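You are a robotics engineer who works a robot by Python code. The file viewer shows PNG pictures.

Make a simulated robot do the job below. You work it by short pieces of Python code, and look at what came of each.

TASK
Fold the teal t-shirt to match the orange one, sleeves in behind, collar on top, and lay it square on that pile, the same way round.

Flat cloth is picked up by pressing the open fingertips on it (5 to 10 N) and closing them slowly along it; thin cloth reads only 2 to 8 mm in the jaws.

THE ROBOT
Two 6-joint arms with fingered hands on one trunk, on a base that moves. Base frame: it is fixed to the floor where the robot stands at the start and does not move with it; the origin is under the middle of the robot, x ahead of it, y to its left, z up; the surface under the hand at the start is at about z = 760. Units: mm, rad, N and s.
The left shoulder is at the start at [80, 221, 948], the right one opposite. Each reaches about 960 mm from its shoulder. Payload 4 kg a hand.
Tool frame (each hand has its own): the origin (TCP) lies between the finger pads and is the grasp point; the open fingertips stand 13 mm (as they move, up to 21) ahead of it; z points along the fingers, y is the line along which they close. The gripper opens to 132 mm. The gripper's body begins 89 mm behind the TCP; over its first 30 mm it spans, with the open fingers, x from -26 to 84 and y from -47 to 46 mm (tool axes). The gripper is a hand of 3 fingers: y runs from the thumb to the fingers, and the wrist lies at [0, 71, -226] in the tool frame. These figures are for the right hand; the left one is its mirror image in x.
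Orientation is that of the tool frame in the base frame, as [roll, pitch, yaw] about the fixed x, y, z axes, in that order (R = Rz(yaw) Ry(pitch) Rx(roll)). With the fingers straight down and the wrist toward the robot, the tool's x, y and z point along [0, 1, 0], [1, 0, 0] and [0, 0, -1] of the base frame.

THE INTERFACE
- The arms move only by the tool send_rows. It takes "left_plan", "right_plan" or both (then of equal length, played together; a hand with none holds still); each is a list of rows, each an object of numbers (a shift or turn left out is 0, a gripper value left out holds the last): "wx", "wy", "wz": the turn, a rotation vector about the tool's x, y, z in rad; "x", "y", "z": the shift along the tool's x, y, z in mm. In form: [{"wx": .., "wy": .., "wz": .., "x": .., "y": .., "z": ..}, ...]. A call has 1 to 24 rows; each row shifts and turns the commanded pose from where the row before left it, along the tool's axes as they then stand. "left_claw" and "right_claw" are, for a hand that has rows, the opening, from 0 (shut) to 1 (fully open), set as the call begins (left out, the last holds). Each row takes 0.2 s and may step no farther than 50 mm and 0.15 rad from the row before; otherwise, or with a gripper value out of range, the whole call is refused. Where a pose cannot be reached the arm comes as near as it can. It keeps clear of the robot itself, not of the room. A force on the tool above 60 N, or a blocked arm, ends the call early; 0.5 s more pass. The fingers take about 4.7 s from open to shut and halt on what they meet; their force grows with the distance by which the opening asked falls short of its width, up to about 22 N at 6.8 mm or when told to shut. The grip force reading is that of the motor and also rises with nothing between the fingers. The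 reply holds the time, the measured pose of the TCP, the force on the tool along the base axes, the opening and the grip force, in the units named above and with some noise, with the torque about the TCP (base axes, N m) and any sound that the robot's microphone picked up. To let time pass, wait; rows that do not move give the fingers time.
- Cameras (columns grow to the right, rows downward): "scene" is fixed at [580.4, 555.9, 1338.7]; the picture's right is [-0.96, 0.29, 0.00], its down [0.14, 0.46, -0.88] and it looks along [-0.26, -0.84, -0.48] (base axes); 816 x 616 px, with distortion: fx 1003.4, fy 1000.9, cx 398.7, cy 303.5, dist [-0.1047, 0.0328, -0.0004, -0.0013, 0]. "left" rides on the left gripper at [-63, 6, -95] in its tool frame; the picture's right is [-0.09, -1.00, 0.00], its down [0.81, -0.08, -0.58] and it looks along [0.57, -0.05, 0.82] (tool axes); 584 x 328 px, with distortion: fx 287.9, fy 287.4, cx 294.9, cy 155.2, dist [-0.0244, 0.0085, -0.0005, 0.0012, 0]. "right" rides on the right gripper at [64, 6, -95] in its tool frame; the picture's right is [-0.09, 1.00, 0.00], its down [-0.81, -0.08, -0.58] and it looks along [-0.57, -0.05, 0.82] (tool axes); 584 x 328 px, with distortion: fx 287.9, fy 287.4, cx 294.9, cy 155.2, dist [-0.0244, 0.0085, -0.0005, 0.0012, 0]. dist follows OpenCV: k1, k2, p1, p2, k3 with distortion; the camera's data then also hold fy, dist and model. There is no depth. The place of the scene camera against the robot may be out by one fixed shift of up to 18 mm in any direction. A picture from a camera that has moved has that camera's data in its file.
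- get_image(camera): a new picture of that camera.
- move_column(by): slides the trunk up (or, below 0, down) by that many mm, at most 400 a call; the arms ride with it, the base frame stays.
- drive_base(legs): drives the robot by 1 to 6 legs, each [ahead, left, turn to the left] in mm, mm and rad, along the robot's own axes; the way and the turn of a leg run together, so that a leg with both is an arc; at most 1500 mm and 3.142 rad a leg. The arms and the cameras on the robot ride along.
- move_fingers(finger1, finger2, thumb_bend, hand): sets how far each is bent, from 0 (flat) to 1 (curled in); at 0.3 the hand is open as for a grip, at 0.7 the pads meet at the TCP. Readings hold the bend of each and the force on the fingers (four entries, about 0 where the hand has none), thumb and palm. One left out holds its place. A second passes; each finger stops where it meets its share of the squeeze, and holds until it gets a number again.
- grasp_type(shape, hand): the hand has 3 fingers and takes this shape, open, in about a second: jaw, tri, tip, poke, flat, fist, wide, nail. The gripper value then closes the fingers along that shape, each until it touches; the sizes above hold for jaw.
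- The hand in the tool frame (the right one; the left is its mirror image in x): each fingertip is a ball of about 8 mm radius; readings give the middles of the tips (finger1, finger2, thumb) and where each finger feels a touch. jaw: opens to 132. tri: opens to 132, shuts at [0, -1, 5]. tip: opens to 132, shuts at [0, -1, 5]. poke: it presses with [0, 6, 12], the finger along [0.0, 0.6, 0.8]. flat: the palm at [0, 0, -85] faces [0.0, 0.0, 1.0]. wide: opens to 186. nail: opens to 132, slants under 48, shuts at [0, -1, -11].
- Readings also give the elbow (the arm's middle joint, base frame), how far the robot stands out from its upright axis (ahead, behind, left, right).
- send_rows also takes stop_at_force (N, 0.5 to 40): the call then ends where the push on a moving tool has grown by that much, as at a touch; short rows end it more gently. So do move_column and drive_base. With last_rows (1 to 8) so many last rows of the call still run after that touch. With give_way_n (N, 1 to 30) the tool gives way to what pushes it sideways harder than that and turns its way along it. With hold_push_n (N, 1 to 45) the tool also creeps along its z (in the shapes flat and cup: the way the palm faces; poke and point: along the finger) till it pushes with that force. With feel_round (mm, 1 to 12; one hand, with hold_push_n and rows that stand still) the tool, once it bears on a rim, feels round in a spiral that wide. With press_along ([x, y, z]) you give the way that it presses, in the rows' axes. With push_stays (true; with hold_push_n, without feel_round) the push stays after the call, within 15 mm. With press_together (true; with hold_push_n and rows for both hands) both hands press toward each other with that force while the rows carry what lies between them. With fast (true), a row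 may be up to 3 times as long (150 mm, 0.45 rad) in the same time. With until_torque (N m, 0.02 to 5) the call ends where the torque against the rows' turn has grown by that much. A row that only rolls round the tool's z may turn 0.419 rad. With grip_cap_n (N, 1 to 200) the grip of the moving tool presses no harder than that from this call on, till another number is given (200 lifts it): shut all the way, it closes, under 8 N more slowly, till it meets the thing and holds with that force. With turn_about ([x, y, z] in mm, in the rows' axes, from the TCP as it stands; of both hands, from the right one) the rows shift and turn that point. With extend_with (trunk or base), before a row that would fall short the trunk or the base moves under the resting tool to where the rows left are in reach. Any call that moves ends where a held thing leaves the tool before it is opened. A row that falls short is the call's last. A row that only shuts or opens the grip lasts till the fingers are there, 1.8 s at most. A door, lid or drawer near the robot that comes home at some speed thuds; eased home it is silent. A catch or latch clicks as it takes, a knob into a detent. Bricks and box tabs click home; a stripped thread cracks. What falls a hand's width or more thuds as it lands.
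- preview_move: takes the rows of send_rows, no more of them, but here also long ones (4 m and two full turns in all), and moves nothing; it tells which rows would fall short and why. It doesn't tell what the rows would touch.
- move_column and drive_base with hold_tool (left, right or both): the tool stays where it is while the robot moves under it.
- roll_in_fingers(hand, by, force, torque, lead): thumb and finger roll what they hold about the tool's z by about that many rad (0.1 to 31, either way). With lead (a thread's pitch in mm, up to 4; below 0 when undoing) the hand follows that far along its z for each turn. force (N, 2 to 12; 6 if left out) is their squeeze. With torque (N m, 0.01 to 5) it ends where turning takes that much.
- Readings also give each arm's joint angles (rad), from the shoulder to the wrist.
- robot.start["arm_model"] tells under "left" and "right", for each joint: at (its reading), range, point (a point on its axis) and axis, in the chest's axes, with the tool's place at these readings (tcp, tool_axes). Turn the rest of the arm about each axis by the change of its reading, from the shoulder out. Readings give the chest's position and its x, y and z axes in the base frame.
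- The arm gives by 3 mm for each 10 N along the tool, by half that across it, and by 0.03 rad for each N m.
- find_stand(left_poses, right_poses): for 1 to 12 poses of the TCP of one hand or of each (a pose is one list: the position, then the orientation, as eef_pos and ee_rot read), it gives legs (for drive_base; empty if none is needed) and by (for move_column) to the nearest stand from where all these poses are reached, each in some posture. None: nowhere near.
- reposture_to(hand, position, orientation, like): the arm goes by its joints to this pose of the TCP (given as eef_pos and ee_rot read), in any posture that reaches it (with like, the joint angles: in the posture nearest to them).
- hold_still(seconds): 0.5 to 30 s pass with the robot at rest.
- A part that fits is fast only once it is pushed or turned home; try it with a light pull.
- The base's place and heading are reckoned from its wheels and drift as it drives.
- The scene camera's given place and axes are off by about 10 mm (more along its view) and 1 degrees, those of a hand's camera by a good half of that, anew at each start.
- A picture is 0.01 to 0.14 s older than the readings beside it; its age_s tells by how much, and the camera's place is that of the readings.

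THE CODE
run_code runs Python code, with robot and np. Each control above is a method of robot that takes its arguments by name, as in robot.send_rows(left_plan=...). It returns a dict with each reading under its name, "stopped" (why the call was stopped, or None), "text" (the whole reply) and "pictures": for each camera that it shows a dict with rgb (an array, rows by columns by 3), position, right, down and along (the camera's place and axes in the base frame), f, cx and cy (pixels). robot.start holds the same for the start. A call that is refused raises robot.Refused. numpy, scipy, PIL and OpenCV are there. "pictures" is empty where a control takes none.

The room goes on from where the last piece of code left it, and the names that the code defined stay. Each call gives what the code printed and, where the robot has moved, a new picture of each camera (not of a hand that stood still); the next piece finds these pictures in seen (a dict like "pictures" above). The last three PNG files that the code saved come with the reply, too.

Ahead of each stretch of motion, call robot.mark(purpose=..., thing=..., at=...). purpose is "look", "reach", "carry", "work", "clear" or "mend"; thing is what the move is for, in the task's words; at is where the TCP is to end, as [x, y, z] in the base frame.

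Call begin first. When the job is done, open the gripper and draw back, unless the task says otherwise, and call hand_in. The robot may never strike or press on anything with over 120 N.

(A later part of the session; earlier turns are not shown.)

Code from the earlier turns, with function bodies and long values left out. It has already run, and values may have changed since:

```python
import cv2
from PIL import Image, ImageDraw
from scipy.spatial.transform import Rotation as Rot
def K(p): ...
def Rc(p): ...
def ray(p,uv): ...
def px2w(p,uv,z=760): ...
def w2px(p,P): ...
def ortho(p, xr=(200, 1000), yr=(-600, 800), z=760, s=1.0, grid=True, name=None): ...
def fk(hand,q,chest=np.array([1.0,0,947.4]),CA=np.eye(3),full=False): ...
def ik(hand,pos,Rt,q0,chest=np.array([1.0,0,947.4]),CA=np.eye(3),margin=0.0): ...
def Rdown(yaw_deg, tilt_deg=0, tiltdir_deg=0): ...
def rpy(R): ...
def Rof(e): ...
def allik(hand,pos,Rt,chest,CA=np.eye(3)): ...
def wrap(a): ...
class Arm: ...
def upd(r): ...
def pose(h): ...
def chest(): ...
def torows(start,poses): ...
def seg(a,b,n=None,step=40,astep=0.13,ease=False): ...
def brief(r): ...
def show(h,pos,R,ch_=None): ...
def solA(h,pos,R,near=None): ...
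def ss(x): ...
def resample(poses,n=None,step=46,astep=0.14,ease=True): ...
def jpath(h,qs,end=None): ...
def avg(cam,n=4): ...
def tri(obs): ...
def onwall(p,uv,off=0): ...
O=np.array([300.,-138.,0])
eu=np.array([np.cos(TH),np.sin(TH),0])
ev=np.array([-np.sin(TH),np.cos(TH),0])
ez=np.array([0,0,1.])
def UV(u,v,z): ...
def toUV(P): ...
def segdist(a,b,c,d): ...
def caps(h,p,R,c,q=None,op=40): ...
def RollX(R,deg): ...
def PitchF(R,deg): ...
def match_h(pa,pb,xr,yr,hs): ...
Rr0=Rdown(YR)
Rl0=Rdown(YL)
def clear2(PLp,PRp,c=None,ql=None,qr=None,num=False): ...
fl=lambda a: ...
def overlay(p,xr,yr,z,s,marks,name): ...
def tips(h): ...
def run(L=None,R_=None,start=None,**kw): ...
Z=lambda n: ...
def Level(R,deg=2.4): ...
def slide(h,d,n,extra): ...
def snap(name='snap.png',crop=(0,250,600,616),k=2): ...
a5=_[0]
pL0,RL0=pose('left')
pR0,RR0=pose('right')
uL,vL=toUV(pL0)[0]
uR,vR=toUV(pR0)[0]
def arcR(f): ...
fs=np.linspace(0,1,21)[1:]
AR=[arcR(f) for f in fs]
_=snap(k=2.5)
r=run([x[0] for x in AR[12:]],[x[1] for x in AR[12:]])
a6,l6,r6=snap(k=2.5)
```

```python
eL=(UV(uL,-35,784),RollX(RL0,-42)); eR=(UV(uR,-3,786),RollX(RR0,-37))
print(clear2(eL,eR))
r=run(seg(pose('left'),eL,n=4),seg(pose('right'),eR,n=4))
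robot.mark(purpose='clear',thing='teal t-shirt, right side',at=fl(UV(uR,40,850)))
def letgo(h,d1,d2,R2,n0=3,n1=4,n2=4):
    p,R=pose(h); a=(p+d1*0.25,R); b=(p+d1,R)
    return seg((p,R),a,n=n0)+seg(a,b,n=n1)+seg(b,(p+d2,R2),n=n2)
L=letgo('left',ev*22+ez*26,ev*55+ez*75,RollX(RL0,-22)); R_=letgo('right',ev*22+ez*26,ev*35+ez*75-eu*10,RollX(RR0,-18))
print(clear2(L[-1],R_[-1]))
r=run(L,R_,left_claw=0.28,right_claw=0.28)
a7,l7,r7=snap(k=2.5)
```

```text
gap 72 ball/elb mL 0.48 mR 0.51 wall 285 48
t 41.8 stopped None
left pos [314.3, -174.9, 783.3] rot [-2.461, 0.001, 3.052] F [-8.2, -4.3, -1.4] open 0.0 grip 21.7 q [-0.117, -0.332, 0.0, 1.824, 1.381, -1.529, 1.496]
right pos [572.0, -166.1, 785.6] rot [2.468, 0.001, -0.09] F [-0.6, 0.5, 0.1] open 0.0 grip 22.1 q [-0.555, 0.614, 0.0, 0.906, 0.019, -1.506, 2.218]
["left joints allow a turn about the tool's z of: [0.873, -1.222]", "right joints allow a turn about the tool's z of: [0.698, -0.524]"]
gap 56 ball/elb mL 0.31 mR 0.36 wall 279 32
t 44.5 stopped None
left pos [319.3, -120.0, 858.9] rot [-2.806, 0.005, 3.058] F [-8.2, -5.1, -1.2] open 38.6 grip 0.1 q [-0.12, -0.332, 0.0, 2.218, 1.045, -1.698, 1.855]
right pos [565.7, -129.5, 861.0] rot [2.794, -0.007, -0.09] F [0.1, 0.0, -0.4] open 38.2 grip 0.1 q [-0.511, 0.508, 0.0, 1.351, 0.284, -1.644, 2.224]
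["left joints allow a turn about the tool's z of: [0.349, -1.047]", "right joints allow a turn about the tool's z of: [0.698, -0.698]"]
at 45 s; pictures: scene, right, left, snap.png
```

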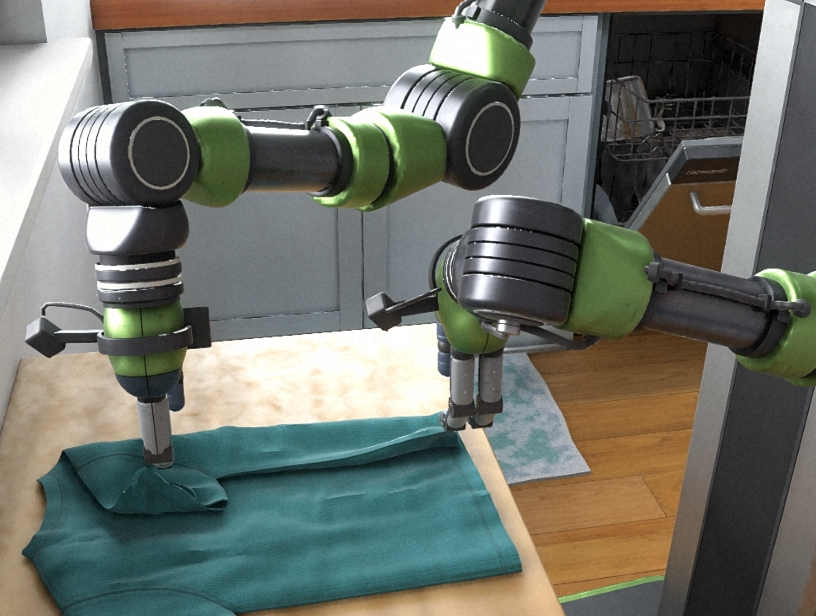

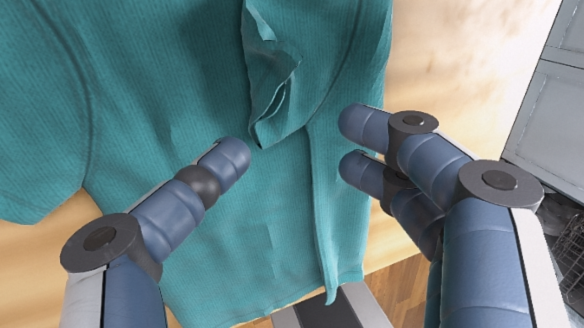

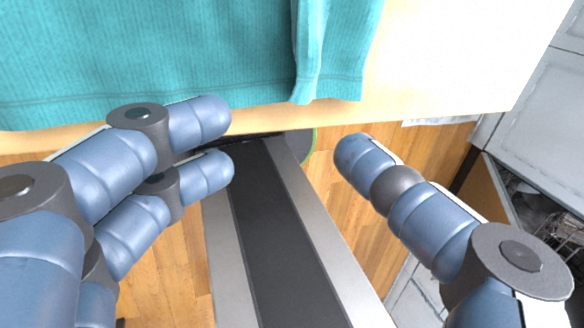

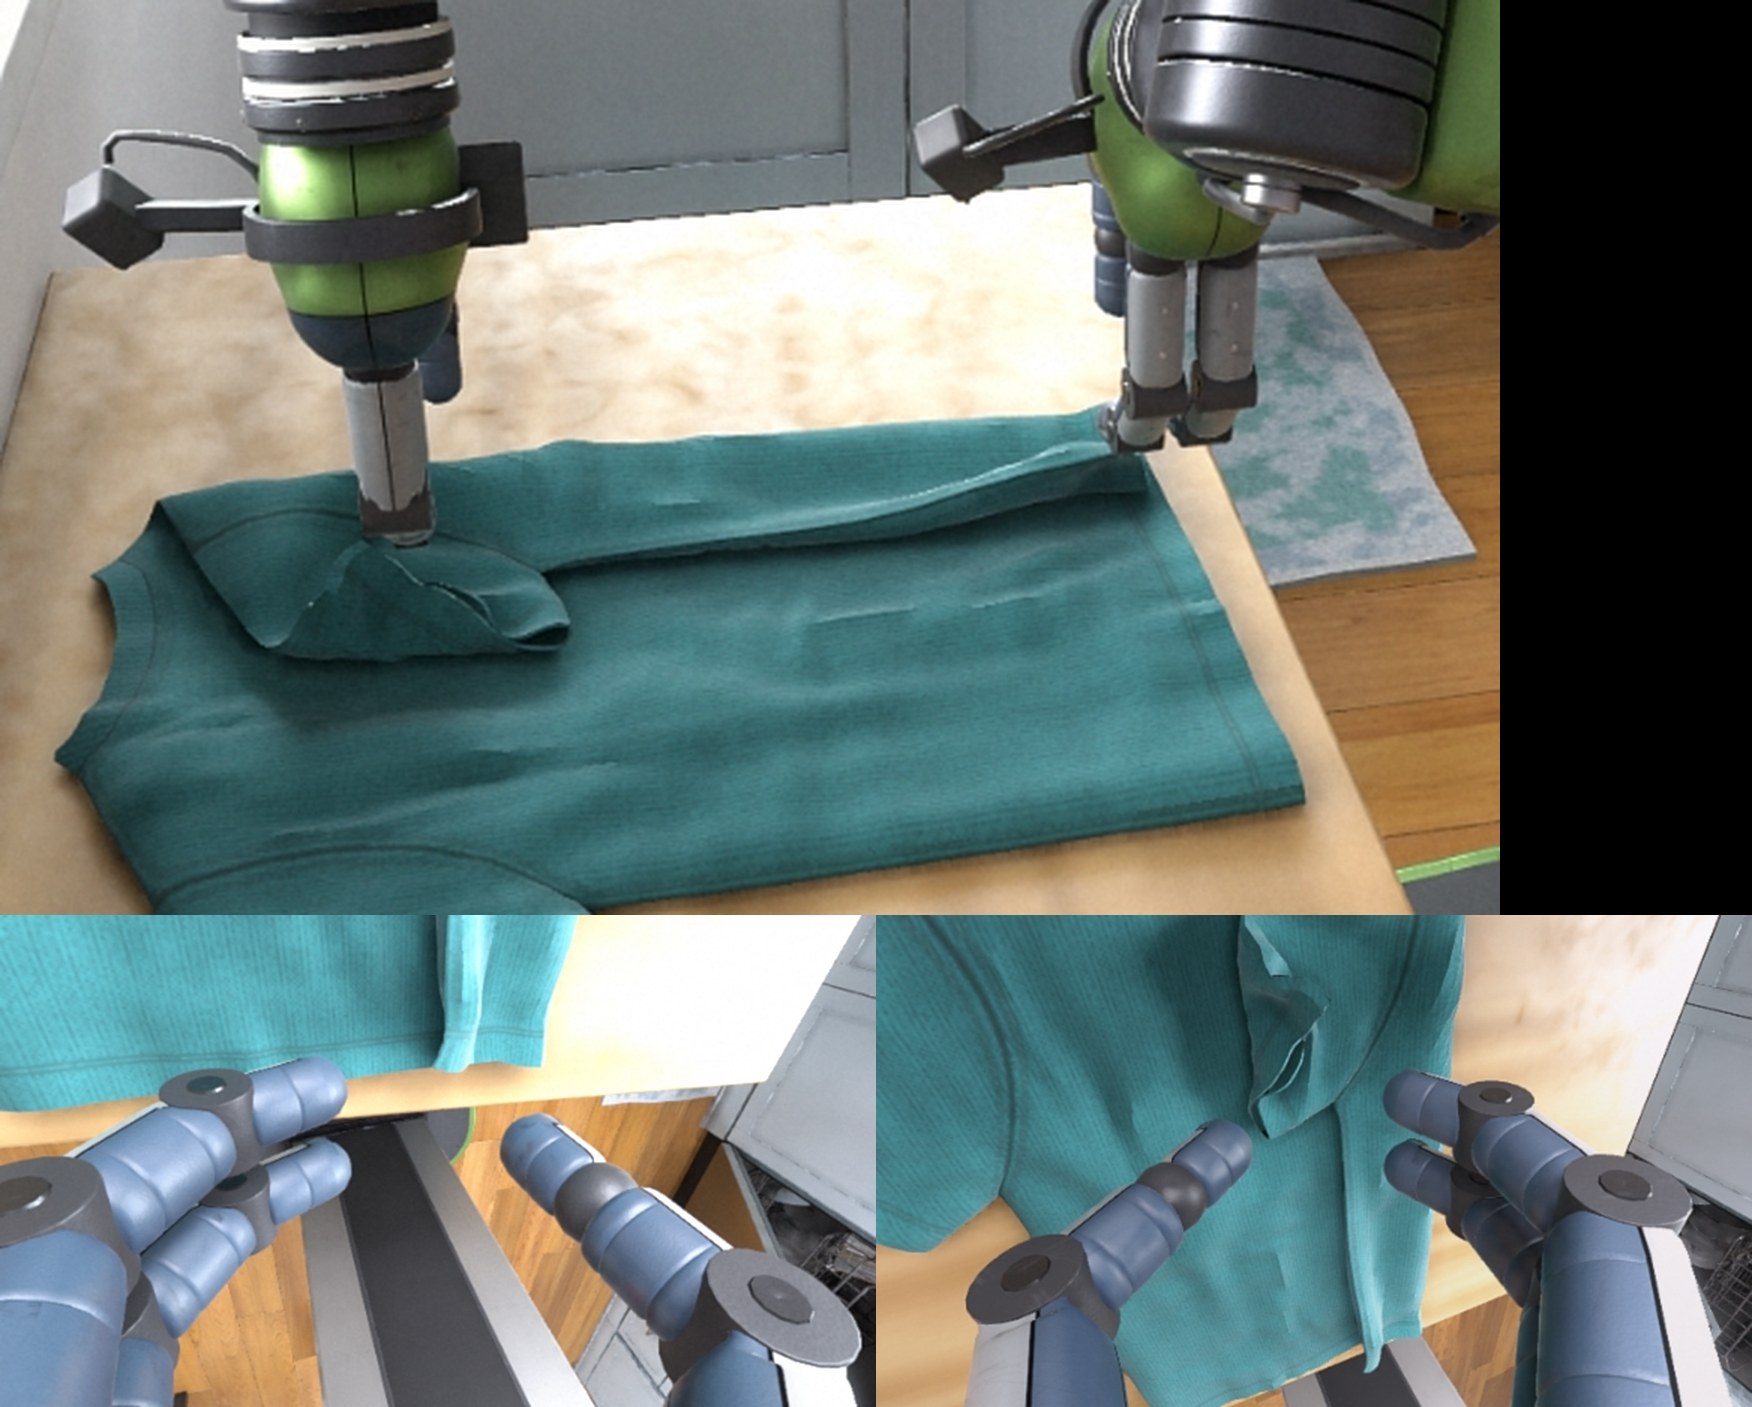

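```python
def orthoUV(p,ur=(-40,440),vr=(-260,300),z=765,s=2,name=None,grid=50):
    us=np.arange(ur[1],ur[0],-1/s); vs=np.arange(vr[1],vr[0],-1/s)
    U,V=np.meshgrid(us,vs,indexing='ij')
    Pw=O+U.reshape(-1,1)*eu+V.reshape(-1,1)*ev+z*ez
    uv=w2px(p,Pw).astype(np.float32)
    im=cv2.remap(p['rgb'],uv[:,0].reshape(U.shape),uv[:,1].reshape(U.shape),cv2.INTER_CUBIC)
    I=Image.fromarray(im); d=ImageDraw.Draw(I,'RGBA')
    for x in range(int(np.ceil(ur[0]/grid))*grid,int(ur[1])+1,grid):
        r_=(ur[1]-x)*s; d.line([(0,r_),(I.width,r_)],fill=(255,255,0,80)); d.text((2,r_+1),str(x),fill=(255,0,0,255))
    for y in range(int(np.ceil(vr[0]/grid))*grid,int(vr[1])+1,grid):
        c=(vr[1]-y)*s; d.line([(c,0),(c,I.height)],fill=(255,255,0,80)); d.text((c+2,2),str(y),fill=(255,0,0,255))
    if name: I.save(name)
    return I
def side(ims,name):
    I=Image.new('RGB',(sum(i.width+6 for i in ims),max(i.height for i in ims))); x=0
    for i in ims: I.paste(i,(x,0)); x+=i.width+6
    I.save(name)
a7=avg('scene'); r7=avg('right'); l7=avg('left')
side([orthoUV(a7,vr=(-150,200),s=2.3),orthoUV(r7,vr=(-150,260),s=2.3)],'m.png')
orthoUV(l7,ur=(-50,100),vr=(-150,200),s=3,name='m2.png')
print(tri([(a7,(227,505)),(r7,(258,148))]))
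print(tri([(l7,(361,101)),(r7,(362,281))]))
```

```text
(array([ 524.2 , -120.94,  781.97]), [array([ 2.7, -3.2]), array([-3.4, -3.8])])
(array([ 295.69, -193.27,  786.45]), [array([-1.2, -0.3]), array([0.8, 0.2])])
at 45 s; pictures: m.png, m2.png
```

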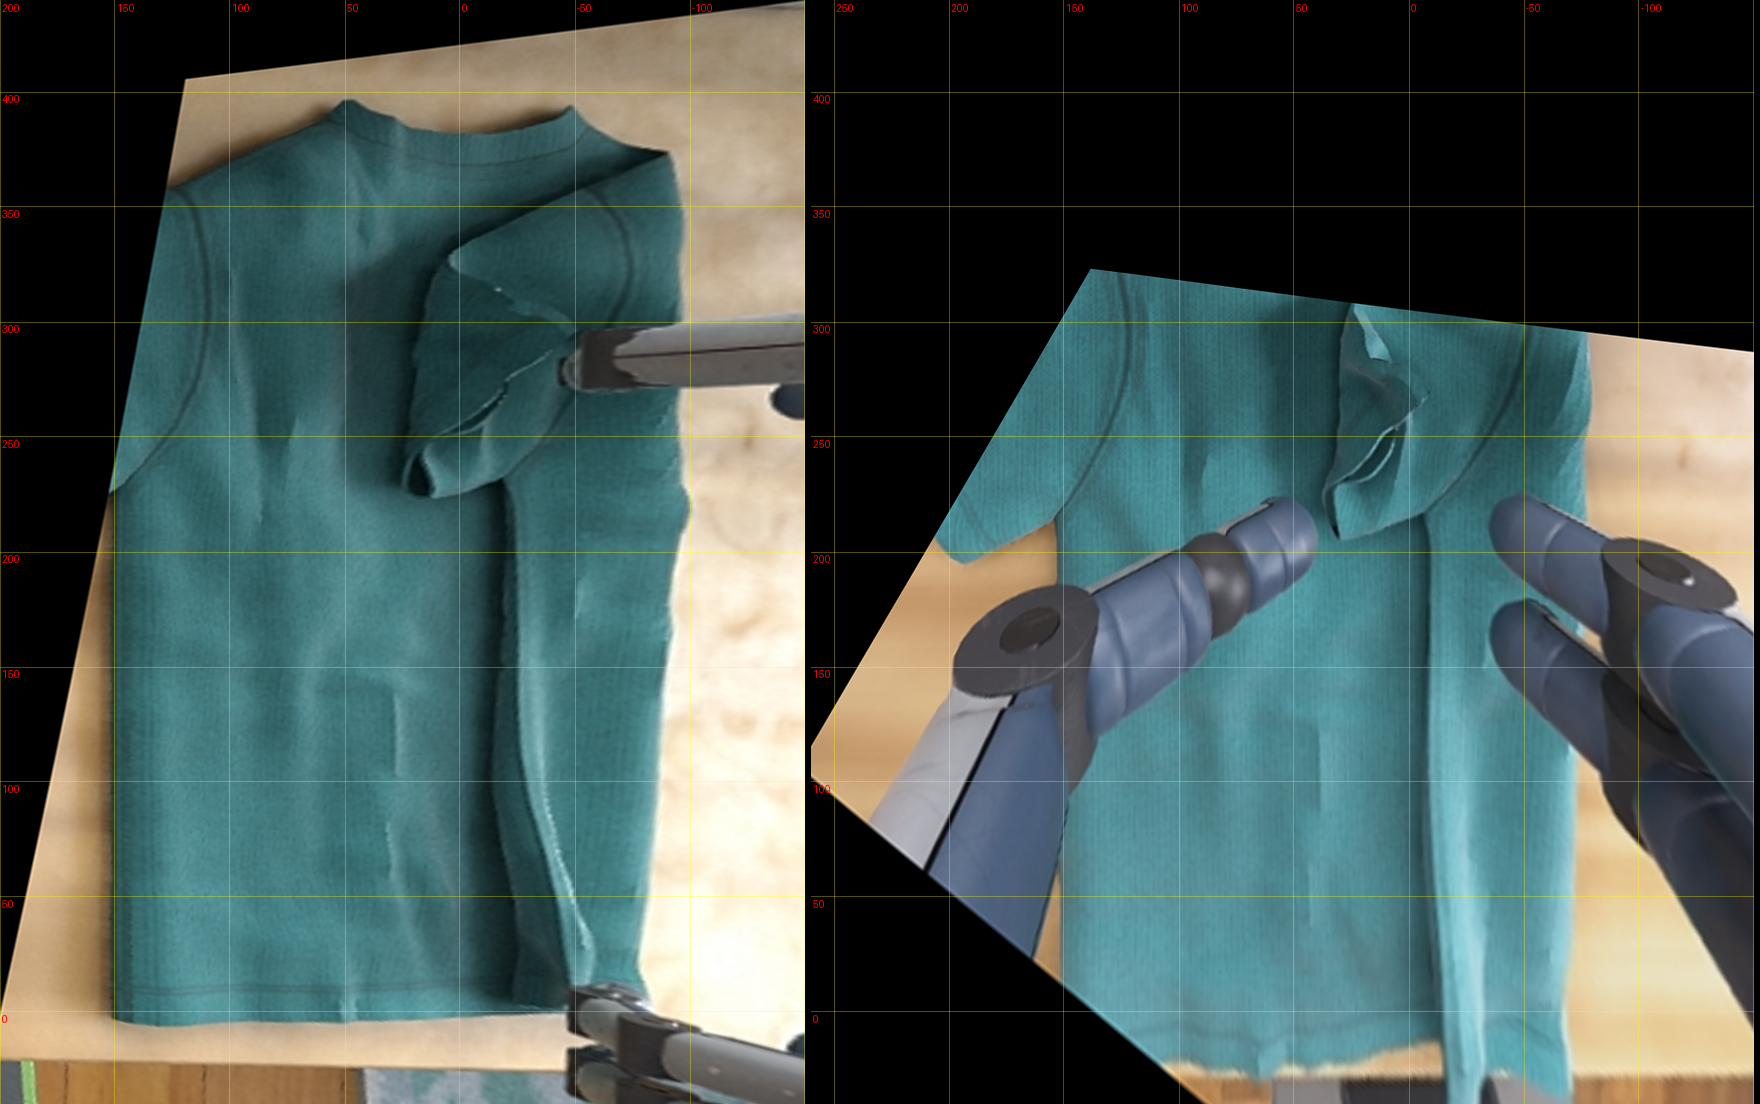

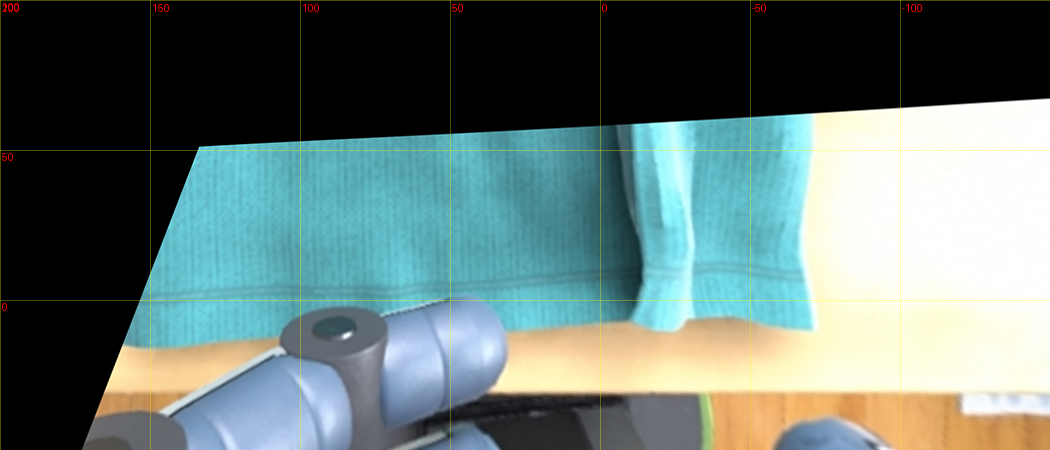

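```python
c0=chest()[0]; print(c0)
uN,uF=40,303
print('pick',clear2((UV(uN,-55,780),RollX(Rl0,9)),(UV(uF,-70,780),RollX(Rr0,9))))
print('pre',clear2((UV(uN,-55,812),RollX(Rl0,9)),(UV(uF,-70,812),PitchF(RollX(Rr0,9),6))))
for vN,zN,vF,zF,ro,pi_,dy in [(-55,800,-70,805,5,3,0),(-45,830,-55,850,0,10,0),(-35,850,-35,880,-10,14,0),(165,850,165,880,-10,14,200),(180,820,200,835,-25,12,200),(185,790,218,795,-35,10,200),(185,790,218,795,-35,5,200),(185,790,218,795,-35,10,215)]:
    print(clear2((UV(uN,vN,zN),RollX(Rl0,ro)),(UV(uF,vF,zF),PitchF(RollX(Rr0,ro),pi_)),c0+[0,dy,0]))
# last step: mid-line pinch and laying on the pile
for by in (40,110,160):
  for up in (400,480):
    c=np.array([3,by,947+up-1.]); print('base',by,'up',up)
    for yl,yr in ((145,205),(135,215)):
        print('  yaw',yl,yr)
        for nm,cen,z,pt in (('pick',UV(190,150,0),782,0),('lift',UV(190,150,0),1010,35),('touch',np.array([725,216,0]),1010,45),('mid',np.array([600,224,0]),930,55),('end',np.array([530,228,0]),815,65)):
            print('     ',nm,clear2((cen+ev*58+ez*z,PitchF(Rdown(yl),pt)),(cen-ev*58+ez*z,PitchF(Rdown(yr),pt)),c))
```

```text
[   2.2 -170.5 1346.4]
pick gap 50 ball/elb mL 0.52 mR 0.54 wall 257 22
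pre gap 39 ball/elb mL 0.43 mR 0.53 wall 254 2
gap 45 ball/elb mL 0.50 mR 0.51 wall 255 -1
gap 41 ball/elb mL 0.44 mR 0.50 wall 254 10
gap 38 ball/elb mL 0.41 mR 0.47 wall 255 19
gap 37 ball/elb mL 0.42 mR 0.48 wall 258 22
gap 43 ball/elb mL 0.45 mR 0.56 wall 259 17
gap 66 ball/elb mL 0.42 mR 0.68 wall 264 26
gap 78 ball/elb mL 0.42 mR 0.66 wall 264 23
gap 58 ball/elb mL 0.47 mR 0.66 wall 264 26
base 40 up 400
  yaw 145 205
      pick gap 19 ball/ball mL 0.06 mR 0.07 wall 150 148
      lift gap 19 ball/ball mL 0.05 mR 0.04 wall 168 167
      touch gap 19 ball/ball mL 0.76 mR 0.11 wall 19 19
      mid gap 19 ball/ball mL 0.60 mR 0.70 wall 148 122
      end gap 19 ball/ball mL 0.81 mR 0.82 wall 222 211
  yaw 135 215
      pick gap 19 ball/ball mL 0.28 mR 0.29 wall 142 138
      lift gap 19 ball/ball mL 0.22 mR 0.11 wall 170 169
      touch gap 19 ball/ball mL 0.78 mR -0.07 wall 21 21
      mid gap 19 ball/ball mL 0.61 mR 0.39 wall 150 123
      end gap 19 ball/ball mL 0.85 mR 0.84 wall 224 214
base 40 up 480
  yaw 145 205
      pick gap 19 ball/ball mL 0.10 mR 0.11 wall 150 148
      lift gap 19 ball/ball mL -0.01 mR -0.02 wall 168 167
      touch gap 19 ball/ball mL 0.92 mR 0.39 wall 19 19
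      mid gap 19 ball/ball mL 0.84 mR 1.02 wall 148 122
      end gap 19 ball/ball mL 0.66 mR 0.63 wall 222 211
  yaw 135 215
      pick gap 19 ball/ball mL 0.36 mR 0.37 wall 142 138
      lift gap 19 ball/ball mL 0.29 mR 0.27 wall 170 169
      touch gap 19 ball/ball mL 0.94 mR -0.00 wall 21 21
      mid gap 19 ball/ball mL 0.84 mR 0.85 wall 150 123
      end gap 19 ball/ball mL 0.82 mR 0.60 wall 224 214
base 110 up 400
  yaw 145 205
      pick gap 19 ball/ball mL -0.10 mR 0.28 wall 150 148
      lift gap 19 ball/ball mL -0.11 mR 0.07 wall 168 167
      touch gap 19 ball/ball mL 0.74 mR -0.08 wall 19 19
      mid gap 19 ball/ball mL 0.58 mR 0.59 wall 148 122
      end gap 19 ball/ball mL 0.55 mR 0.76 wall 222 211
  yaw 135 215
      pick gap 19 ball/ball mL 0.13 mR 0.48 wall 142 138
      lift gap 19 ball/ball mL 0.12 mR 0.07 wall 170 169
      touch gap 19 ball/ball mL 0.76 mR 0.12 wall 21 21
      mid gap 19 ball/ball mL 0.58 mR 0.22 wall 150 123
      end gap 19 ball/ball mL 0.78 mR 0.77 wall 224 214
base 110 up 480
  yaw 145 205
      pick gap 19 ball/ball mL -0.09 mR 0.35 wall 150 148
      lift gap 19 ball/ball mL -0.06 mR 0.24 wall 168 167
      touch gap 19 ball/ball mL 0.91 mR 0.13 wall 19 19
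      mid gap 19 ball/ball mL 0.81 mR 1.04 wall 148 122
      end gap 19 ball/ball mL 0.37 mR 0.57 wall 222 211
  yaw 135 215
      pick gap 19 ball/ball mL 0.18 mR 0.59 wall 142 138
      lift gap 19 ball/ball mL 0.06 mR 0.24 wall 170 169
      touch gap 19 ball/ball mL 0.91 mR -0.00 wall 21 21
      mid gap 19 ball/ball mL 0.81 mR 0.77 wall 150 123
      end gap 19 ball/ball mL 0.58 mR 0.52 wall 224 214
base 160 up 400
  yaw 145 205
      pick gap 19 ball/ball mL -0.08 mR 0.42 wall 150 148
      lift gap 19 ball/ball mL -0.08 mR 0.07 wall 168 167
      touch gap 19 ball/ball mL 0.63 mR -0.06 wall 19 19
      mid gap 19 ball/ball mL 0.59 mR 0.49 wall 148 122
      end gap 19 ball/ball mL 0.24 mR 0.68 wall 222 211
  yaw 135 215
      pick gap 19 ball/ball mL 0.03 mR 0.61 wall 142 138
      lift gap 19 ball/ball mL 0.03 mR 0.07 wall 170 169
      touch gap 19 ball/ball mL 0.76 mR 0.25 wall 21 21
      mid gap 19 ball/ball mL 0.58 mR 0.04 wall 150 123
      end gap 19 ball/ball mL 0.56 mR 0.65 wall 224 214
base 160 up 480
  yaw 145 205
      pick gap 19 ball/ball mL -0.06 mR 0.52 wall 150 148
      lift gap 19 ball/ball mL 0.06 mR 0.24 wall 168 167
      touch gap 19 ball/ball mL 0.83 mR -0.07 wall 19 19
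      mid gap 19 ball/ball mL 0.82 mR 0.95 wall 148 122
      end gap 19 ball/ball mL 0.10 mR 0.48 wall 222 211
  yaw 135 215
      pick gap 19 ball/ball mL 0.07 mR 0.73 wall 142 138
      lift gap 19 ball/ball mL -0.06 mR 0.24 wall 170 169
      touch gap 19 ball/ball mL 0.92 mR 0.20 wall 21 21
      mid gap 19 ball/ball mL 0.81 mR 0.70 wall 150 123
      end gap 19 ball/ball mL 0.34 mR 0.40 wall 224 214
at 45 s; pictures: none, as the robot has not moved
```

```python
uN,uF=40,296
pL=(UV(uN,-55,815),RollX(Rl0,6)); pR=(UV(uF-3,-70,815),PitchF(RollX(Rr0,6),12))
def curve(a,b,n,lagz=1.8):
    pa,Ra=a; pb,Rb=b; w=Rot.from_matrix(Ra.T@Rb).as_rotvec(); out=[]
    for t in np.arange(1,n+1)/n:
        e=0.5*t+0.5*ss(t); p=pa+(pb-pa)*e; p[2]=pa[2]+(pb[2]-pa[2])*e**lagz
        out.append((p,Ra@Rot.from_rotvec(w*e).as_matrix()))
    return out
L=curve(pose('left'),pL,8); R_=curve(pose('right'),pR,8)
for a,b_ in zip(L,R_): print(clear2(a,b_))
robot.mark(purpose='reach',thing='teal t-shirt, the folded right edge',at=fl(UV(uF,-70,780)))
r=run(L,R_,left_claw=0.21,right_claw=0.21)
a8=avg('scene'); l8=avg('left'); r8=avg('right')
side([orthoUV(l8,ur=(-40,110),vr=(-130,30),z=768,s=4,grid=20),orthoUV(r8,ur=(200,400),vr=(-150,30),z=768,s=4,grid=20)],'m.png')
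for h in ('left','right'): print(toUV(np.array(tips(h))),np.array(tips(h))[:,2])
```

```text
gap 54 ball/elb mL 0.33 mR 0.37 wall 277 31
gap 51 ball/elb mL 0.34 mR 0.39 wall 274 30
gap 49 ball/elb mL 0.35 mR 0.42 wall 270 29
gap 47 ball/elb mL 0.38 mR 0.46 wall 267 28
gap 45 ball/elb mL 0.41 mR 0.50 wall 263 27
gap 43 ball/elb mL 0.44 mR 0.54 wall 259 26
gap 42 ball/elb mL 0.44 mR 0.57 wall 256 24
gap 41 ball/elb mL 0.45 mR 0.59 wall 254 24
t 47.4 stopped None
left pos [334.1, -195.9, 814.3] rot [3.037, 0.0, 3.049] F [-7.5, -5.3, 1.0] open 27.1 grip 0.1 q [-0.66, -0.127, 0.0, 2.035, 0.49, -1.56, 2.218]
right pos [585.2, -235.2, 814.5] rot [-3.04, -0.21, -0.089] F [0.2, 0.3, 1.1] open 26.2 grip 0.0 q [-0.148, 0.204, 0.0, 1.597, 0.733, -1.421, 1.752]
["left joints allow a turn about the tool's z of: [0.698, -0.698]", "right joints allow a turn about the tool's z of: [1.047, -1.047]"]
[[ 51.25 -32.77]
 [ 27.75 -32.43]
 [ 39.87 -76.51]] [811.36 811.39 807.77]
[[306.78 -92.02]
 [282.26 -93.4 ]
 [293.65 -48.56]] [809.2  804.35 812.9 ]
at 47 s; pictures: scene, right, left, m.png
```

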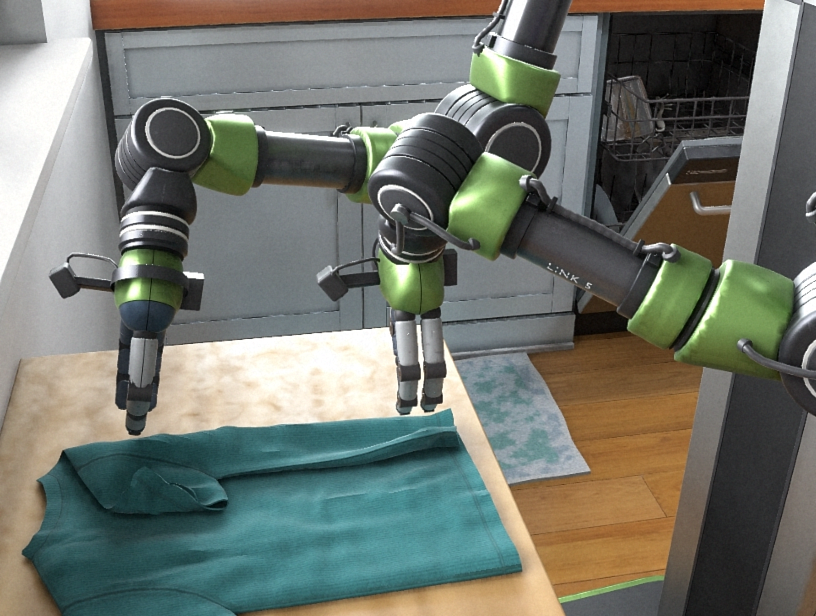

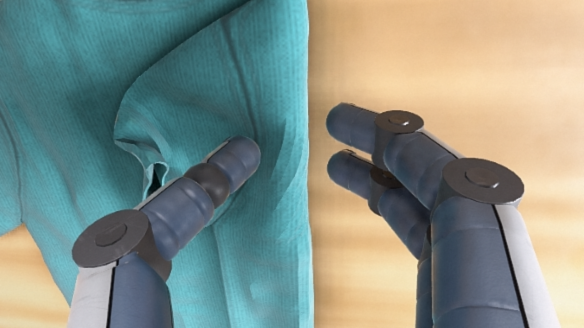

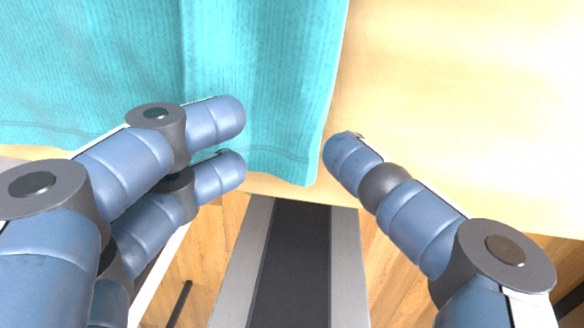

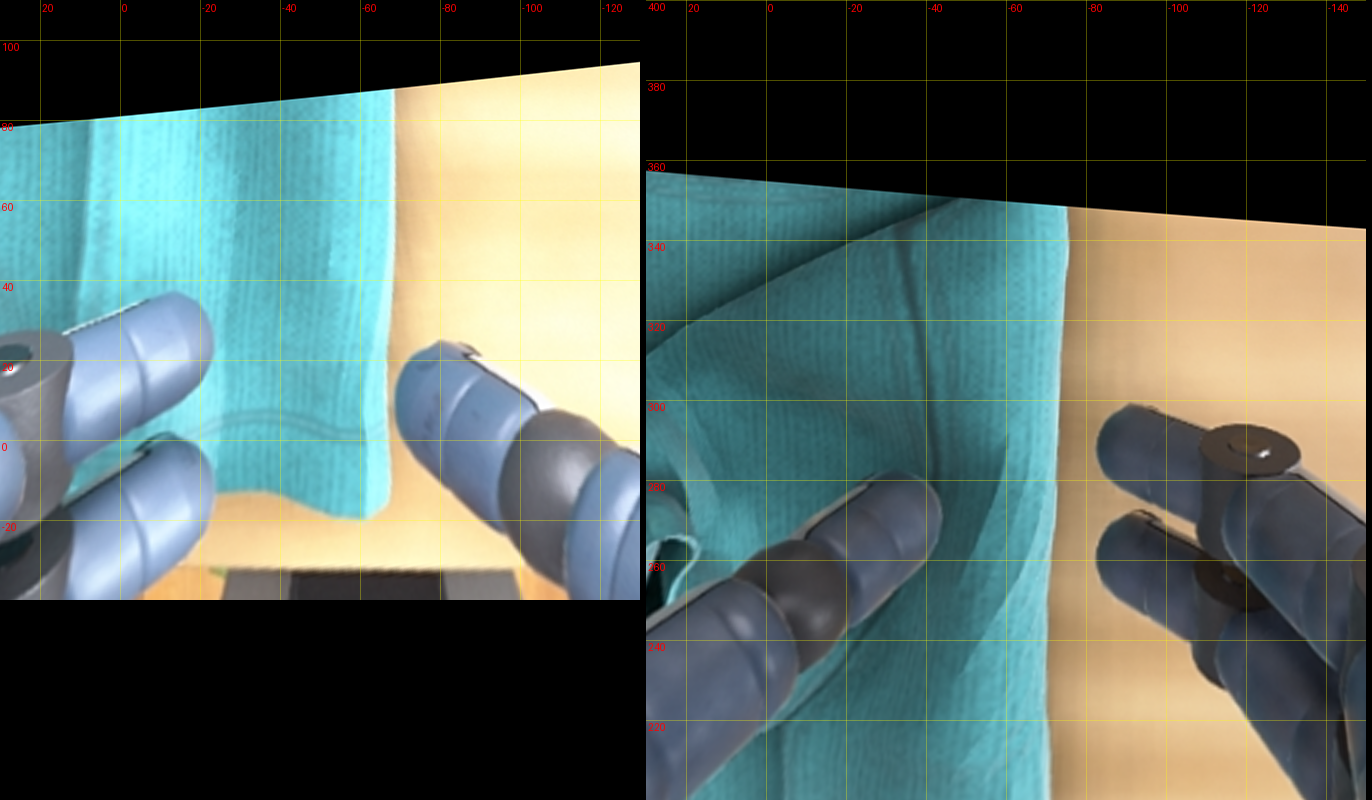

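```python
print('R cam left armpit/edge',toUV(px2w(r8,[(23,223),(70,305)],765)))
gL=(UV(uN,-63,781),RollX(Rl0,11)); gR=(UV(uF,-70,782),RollX(Rr0,5.5))
print(clear2(gL,gR)); print(clear2((UV(uN,-76,778),RollX(Rl0,22)),(UV(uF,-83,778),RollX(Rr0,17))))
r=run(seg(pose('left'),gL,n=4,ease=True),seg(pose('right'),gR,n=4,ease=True))
r=brief(robot.send_rows(left_plan=Z(10),right_plan=Z(10),hold_push_n=7))
for h in ('left','right'): print(toUV(np.array(tips(h))),np.array(tips(h))[:,2],r[h+'_moment'])
_=snap(k=2.5)
```

```text
R cam left armpit/edge [[213.35 154.81]
 [123.01 151.93]]
gap 33 ball/elb mL 0.50 mR 0.53 wall 257 21
gap 16 wr/elb mL 0.42 mR 0.52 wall 258 30
t 48.7 stopped None
left pos [333.9, -205.0, 780.3] rot [2.951, -0.003, 3.05] F [-7.0, -5.3, 1.4] open 27.1 grip 0.0 q [-0.73, -0.096, 0.0, 1.913, 0.403, -1.504, 2.244]
right pos [588.0, -234.6, 782.8] rot [-3.044, 0.0, -0.089] F [0.8, -0.3, 1.6] open 26.2 grip 0.0 q [-0.129, 0.332, 0.0, 1.342, 0.775, -1.487, 1.798]
["left joints allow a turn about the tool's z of: [0.873, -0.698]", "right joints allow a turn about the tool's z of: [1.047, -1.047]"]
t 51.4 stopped None
left pos [334.3, -204.2, 778.7] rot [2.953, 0.0, 3.049] F [-7.6, -5.9, 5.9] open 27.8 grip 0.0 q [-0.726, -0.099, 0.0, 1.909, 0.405, -1.497, 2.238]
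right pos [588.8, -233.8, 777.5] rot [-3.044, 0.0, -0.089] F [0.0, -1.0, 5.9] open 29.0 grip 0.0 q [-0.131, 0.337, 0.0, 1.318, 0.775, -1.471, 1.785]
["left joints allow a turn about the tool's z of: [0.873, -0.698]", "right joints allow a turn about the tool's z of: [1.047, -1.047]"]
[[ 52.2  -40.85]
 [ 28.7  -40.51]
 [ 40.82 -84.13]] [777.6  777.66 770.36] [0.54, -1.02, -0.18]
[[308.43 -90.73]
 [284.23 -91.11]
 [295.95 -46.99]] [770.47 769.83 775.06] [-0.14, 0.07, 0.01]
at 51 s; pictures: scene, right, left, snap.png
```

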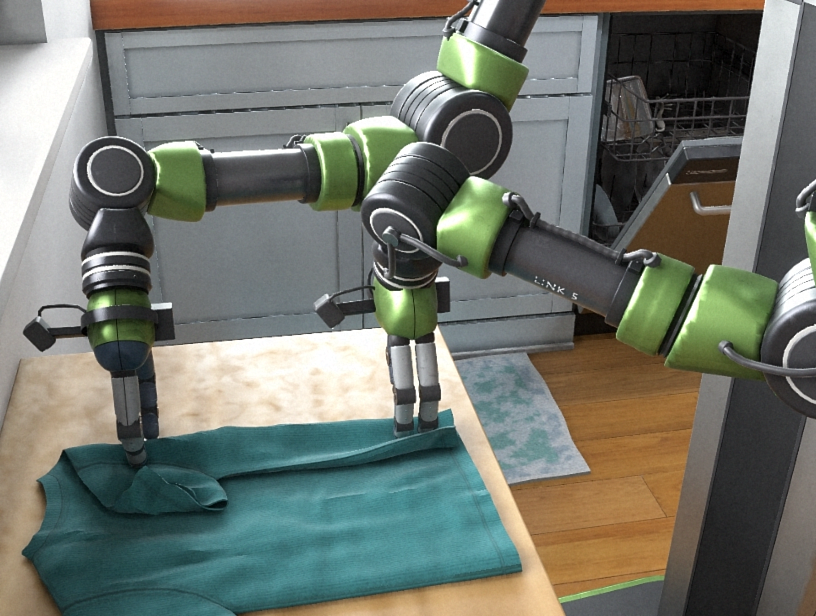

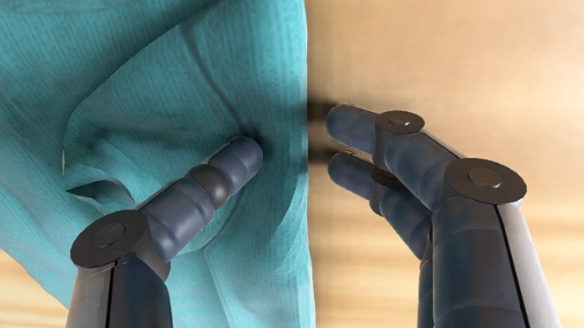

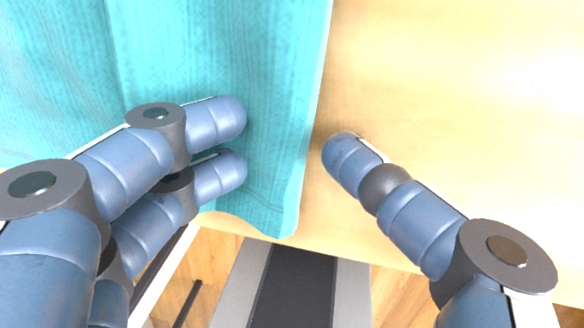

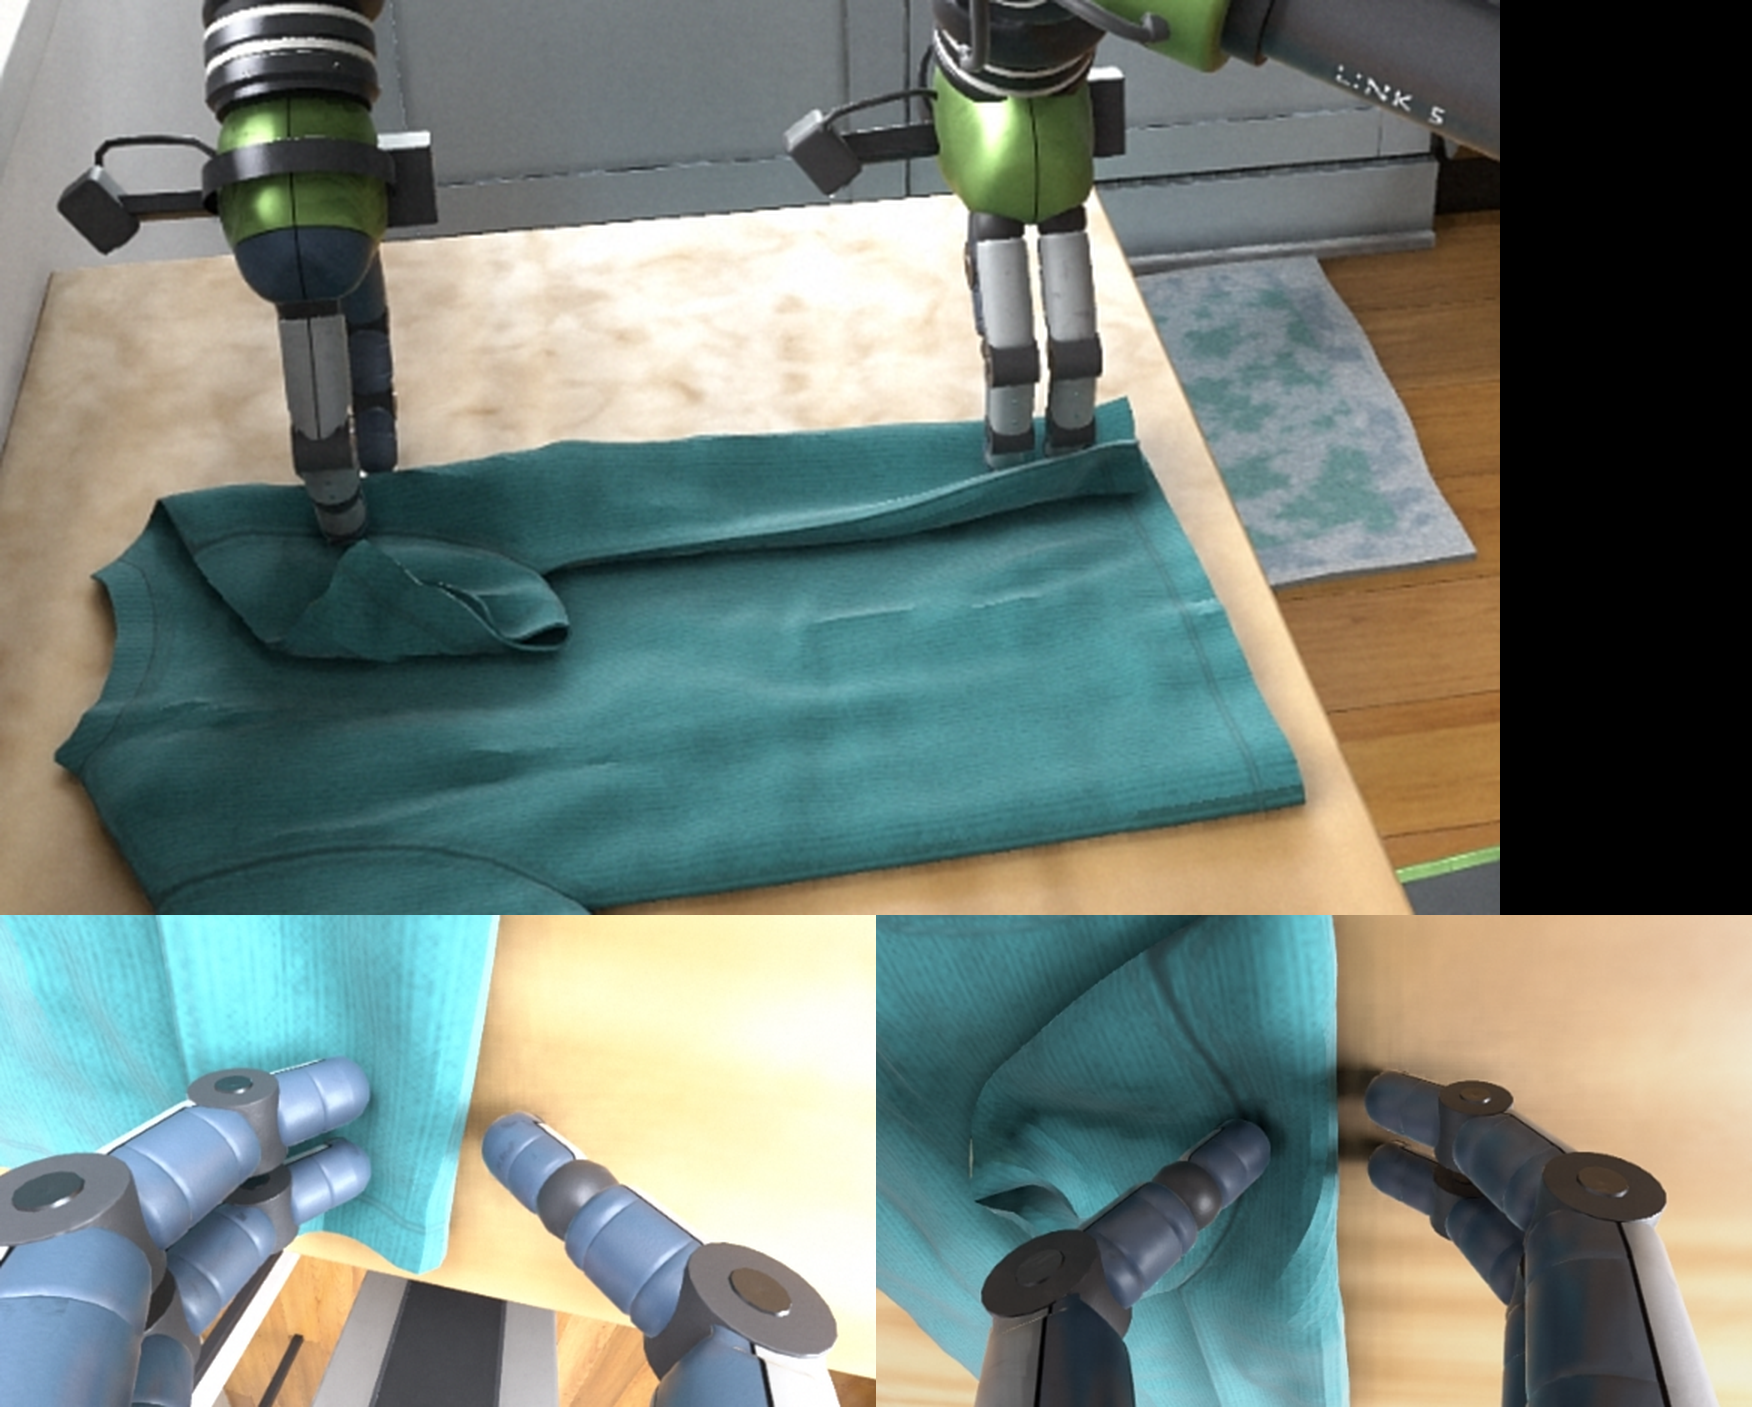

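```python
robot.mark(purpose='work',thing='teal t-shirt, pinch the folded right edge',at=fl(pose('right')[0]-ev*14))
r=run(slide('left',-ev*14-ez*2.0,5,4),slide('right',-ev*14-ez*1.0,5,4),left_claw=0,right_claw=0,hold_push_n=7)
for h in ('left','right'): print(toUV(np.array(tips(h))),np.array(tips(h))[:,2],r[h+'_moment'])
a9,l9,r9=snap(k=2.5)
print(toUV(px2w(a9,[(522,572),(37,480),(22,552)],765)))
orthoUV(a9,vr=(-150,200),s=2.3,name='m.png')
```

```text
t 53.8 stopped None
left pos [333.0, -217.8, 776.8] rot [2.948, 0.0, 3.049] F [-6.7, -4.5, 6.6] open 0.0 grip 22.1 q [-0.761, -0.075, 0.0, 1.88, 0.389, -1.484, 2.267]
right pos [587.7, -246.5, 776.6] rot [-3.039, 0.0, -0.089] F [-0.3, 0.9, 7.1] open 0.0 grip 21.8 q [-0.103, 0.328, 0.0, 1.326, 0.785, -1.491, 1.765]
["left joints allow a turn about the tool's z of: [0.873, -0.698]", "right joints allow a turn about the tool's z of: [1.047, -1.047]"]
[[ 51.81 -68.46]
 [ 28.51 -69.91]
 [ 39.19 -80.59]] [772.67 771.97 773.85] [0.7, -1.05, -0.2]
[[308.15 -82.59]
 [284.15 -83.47]
 [296.93 -69.11]] [771.01 772.33 773.7 ] [0.0, 0.02, -0.01]
[[ -2.71 152.4 ]
 [393.41 -47.62]
 [396.34  48.81]]
at 54 s; pictures: scene, right, left, snap.png, m.png
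```

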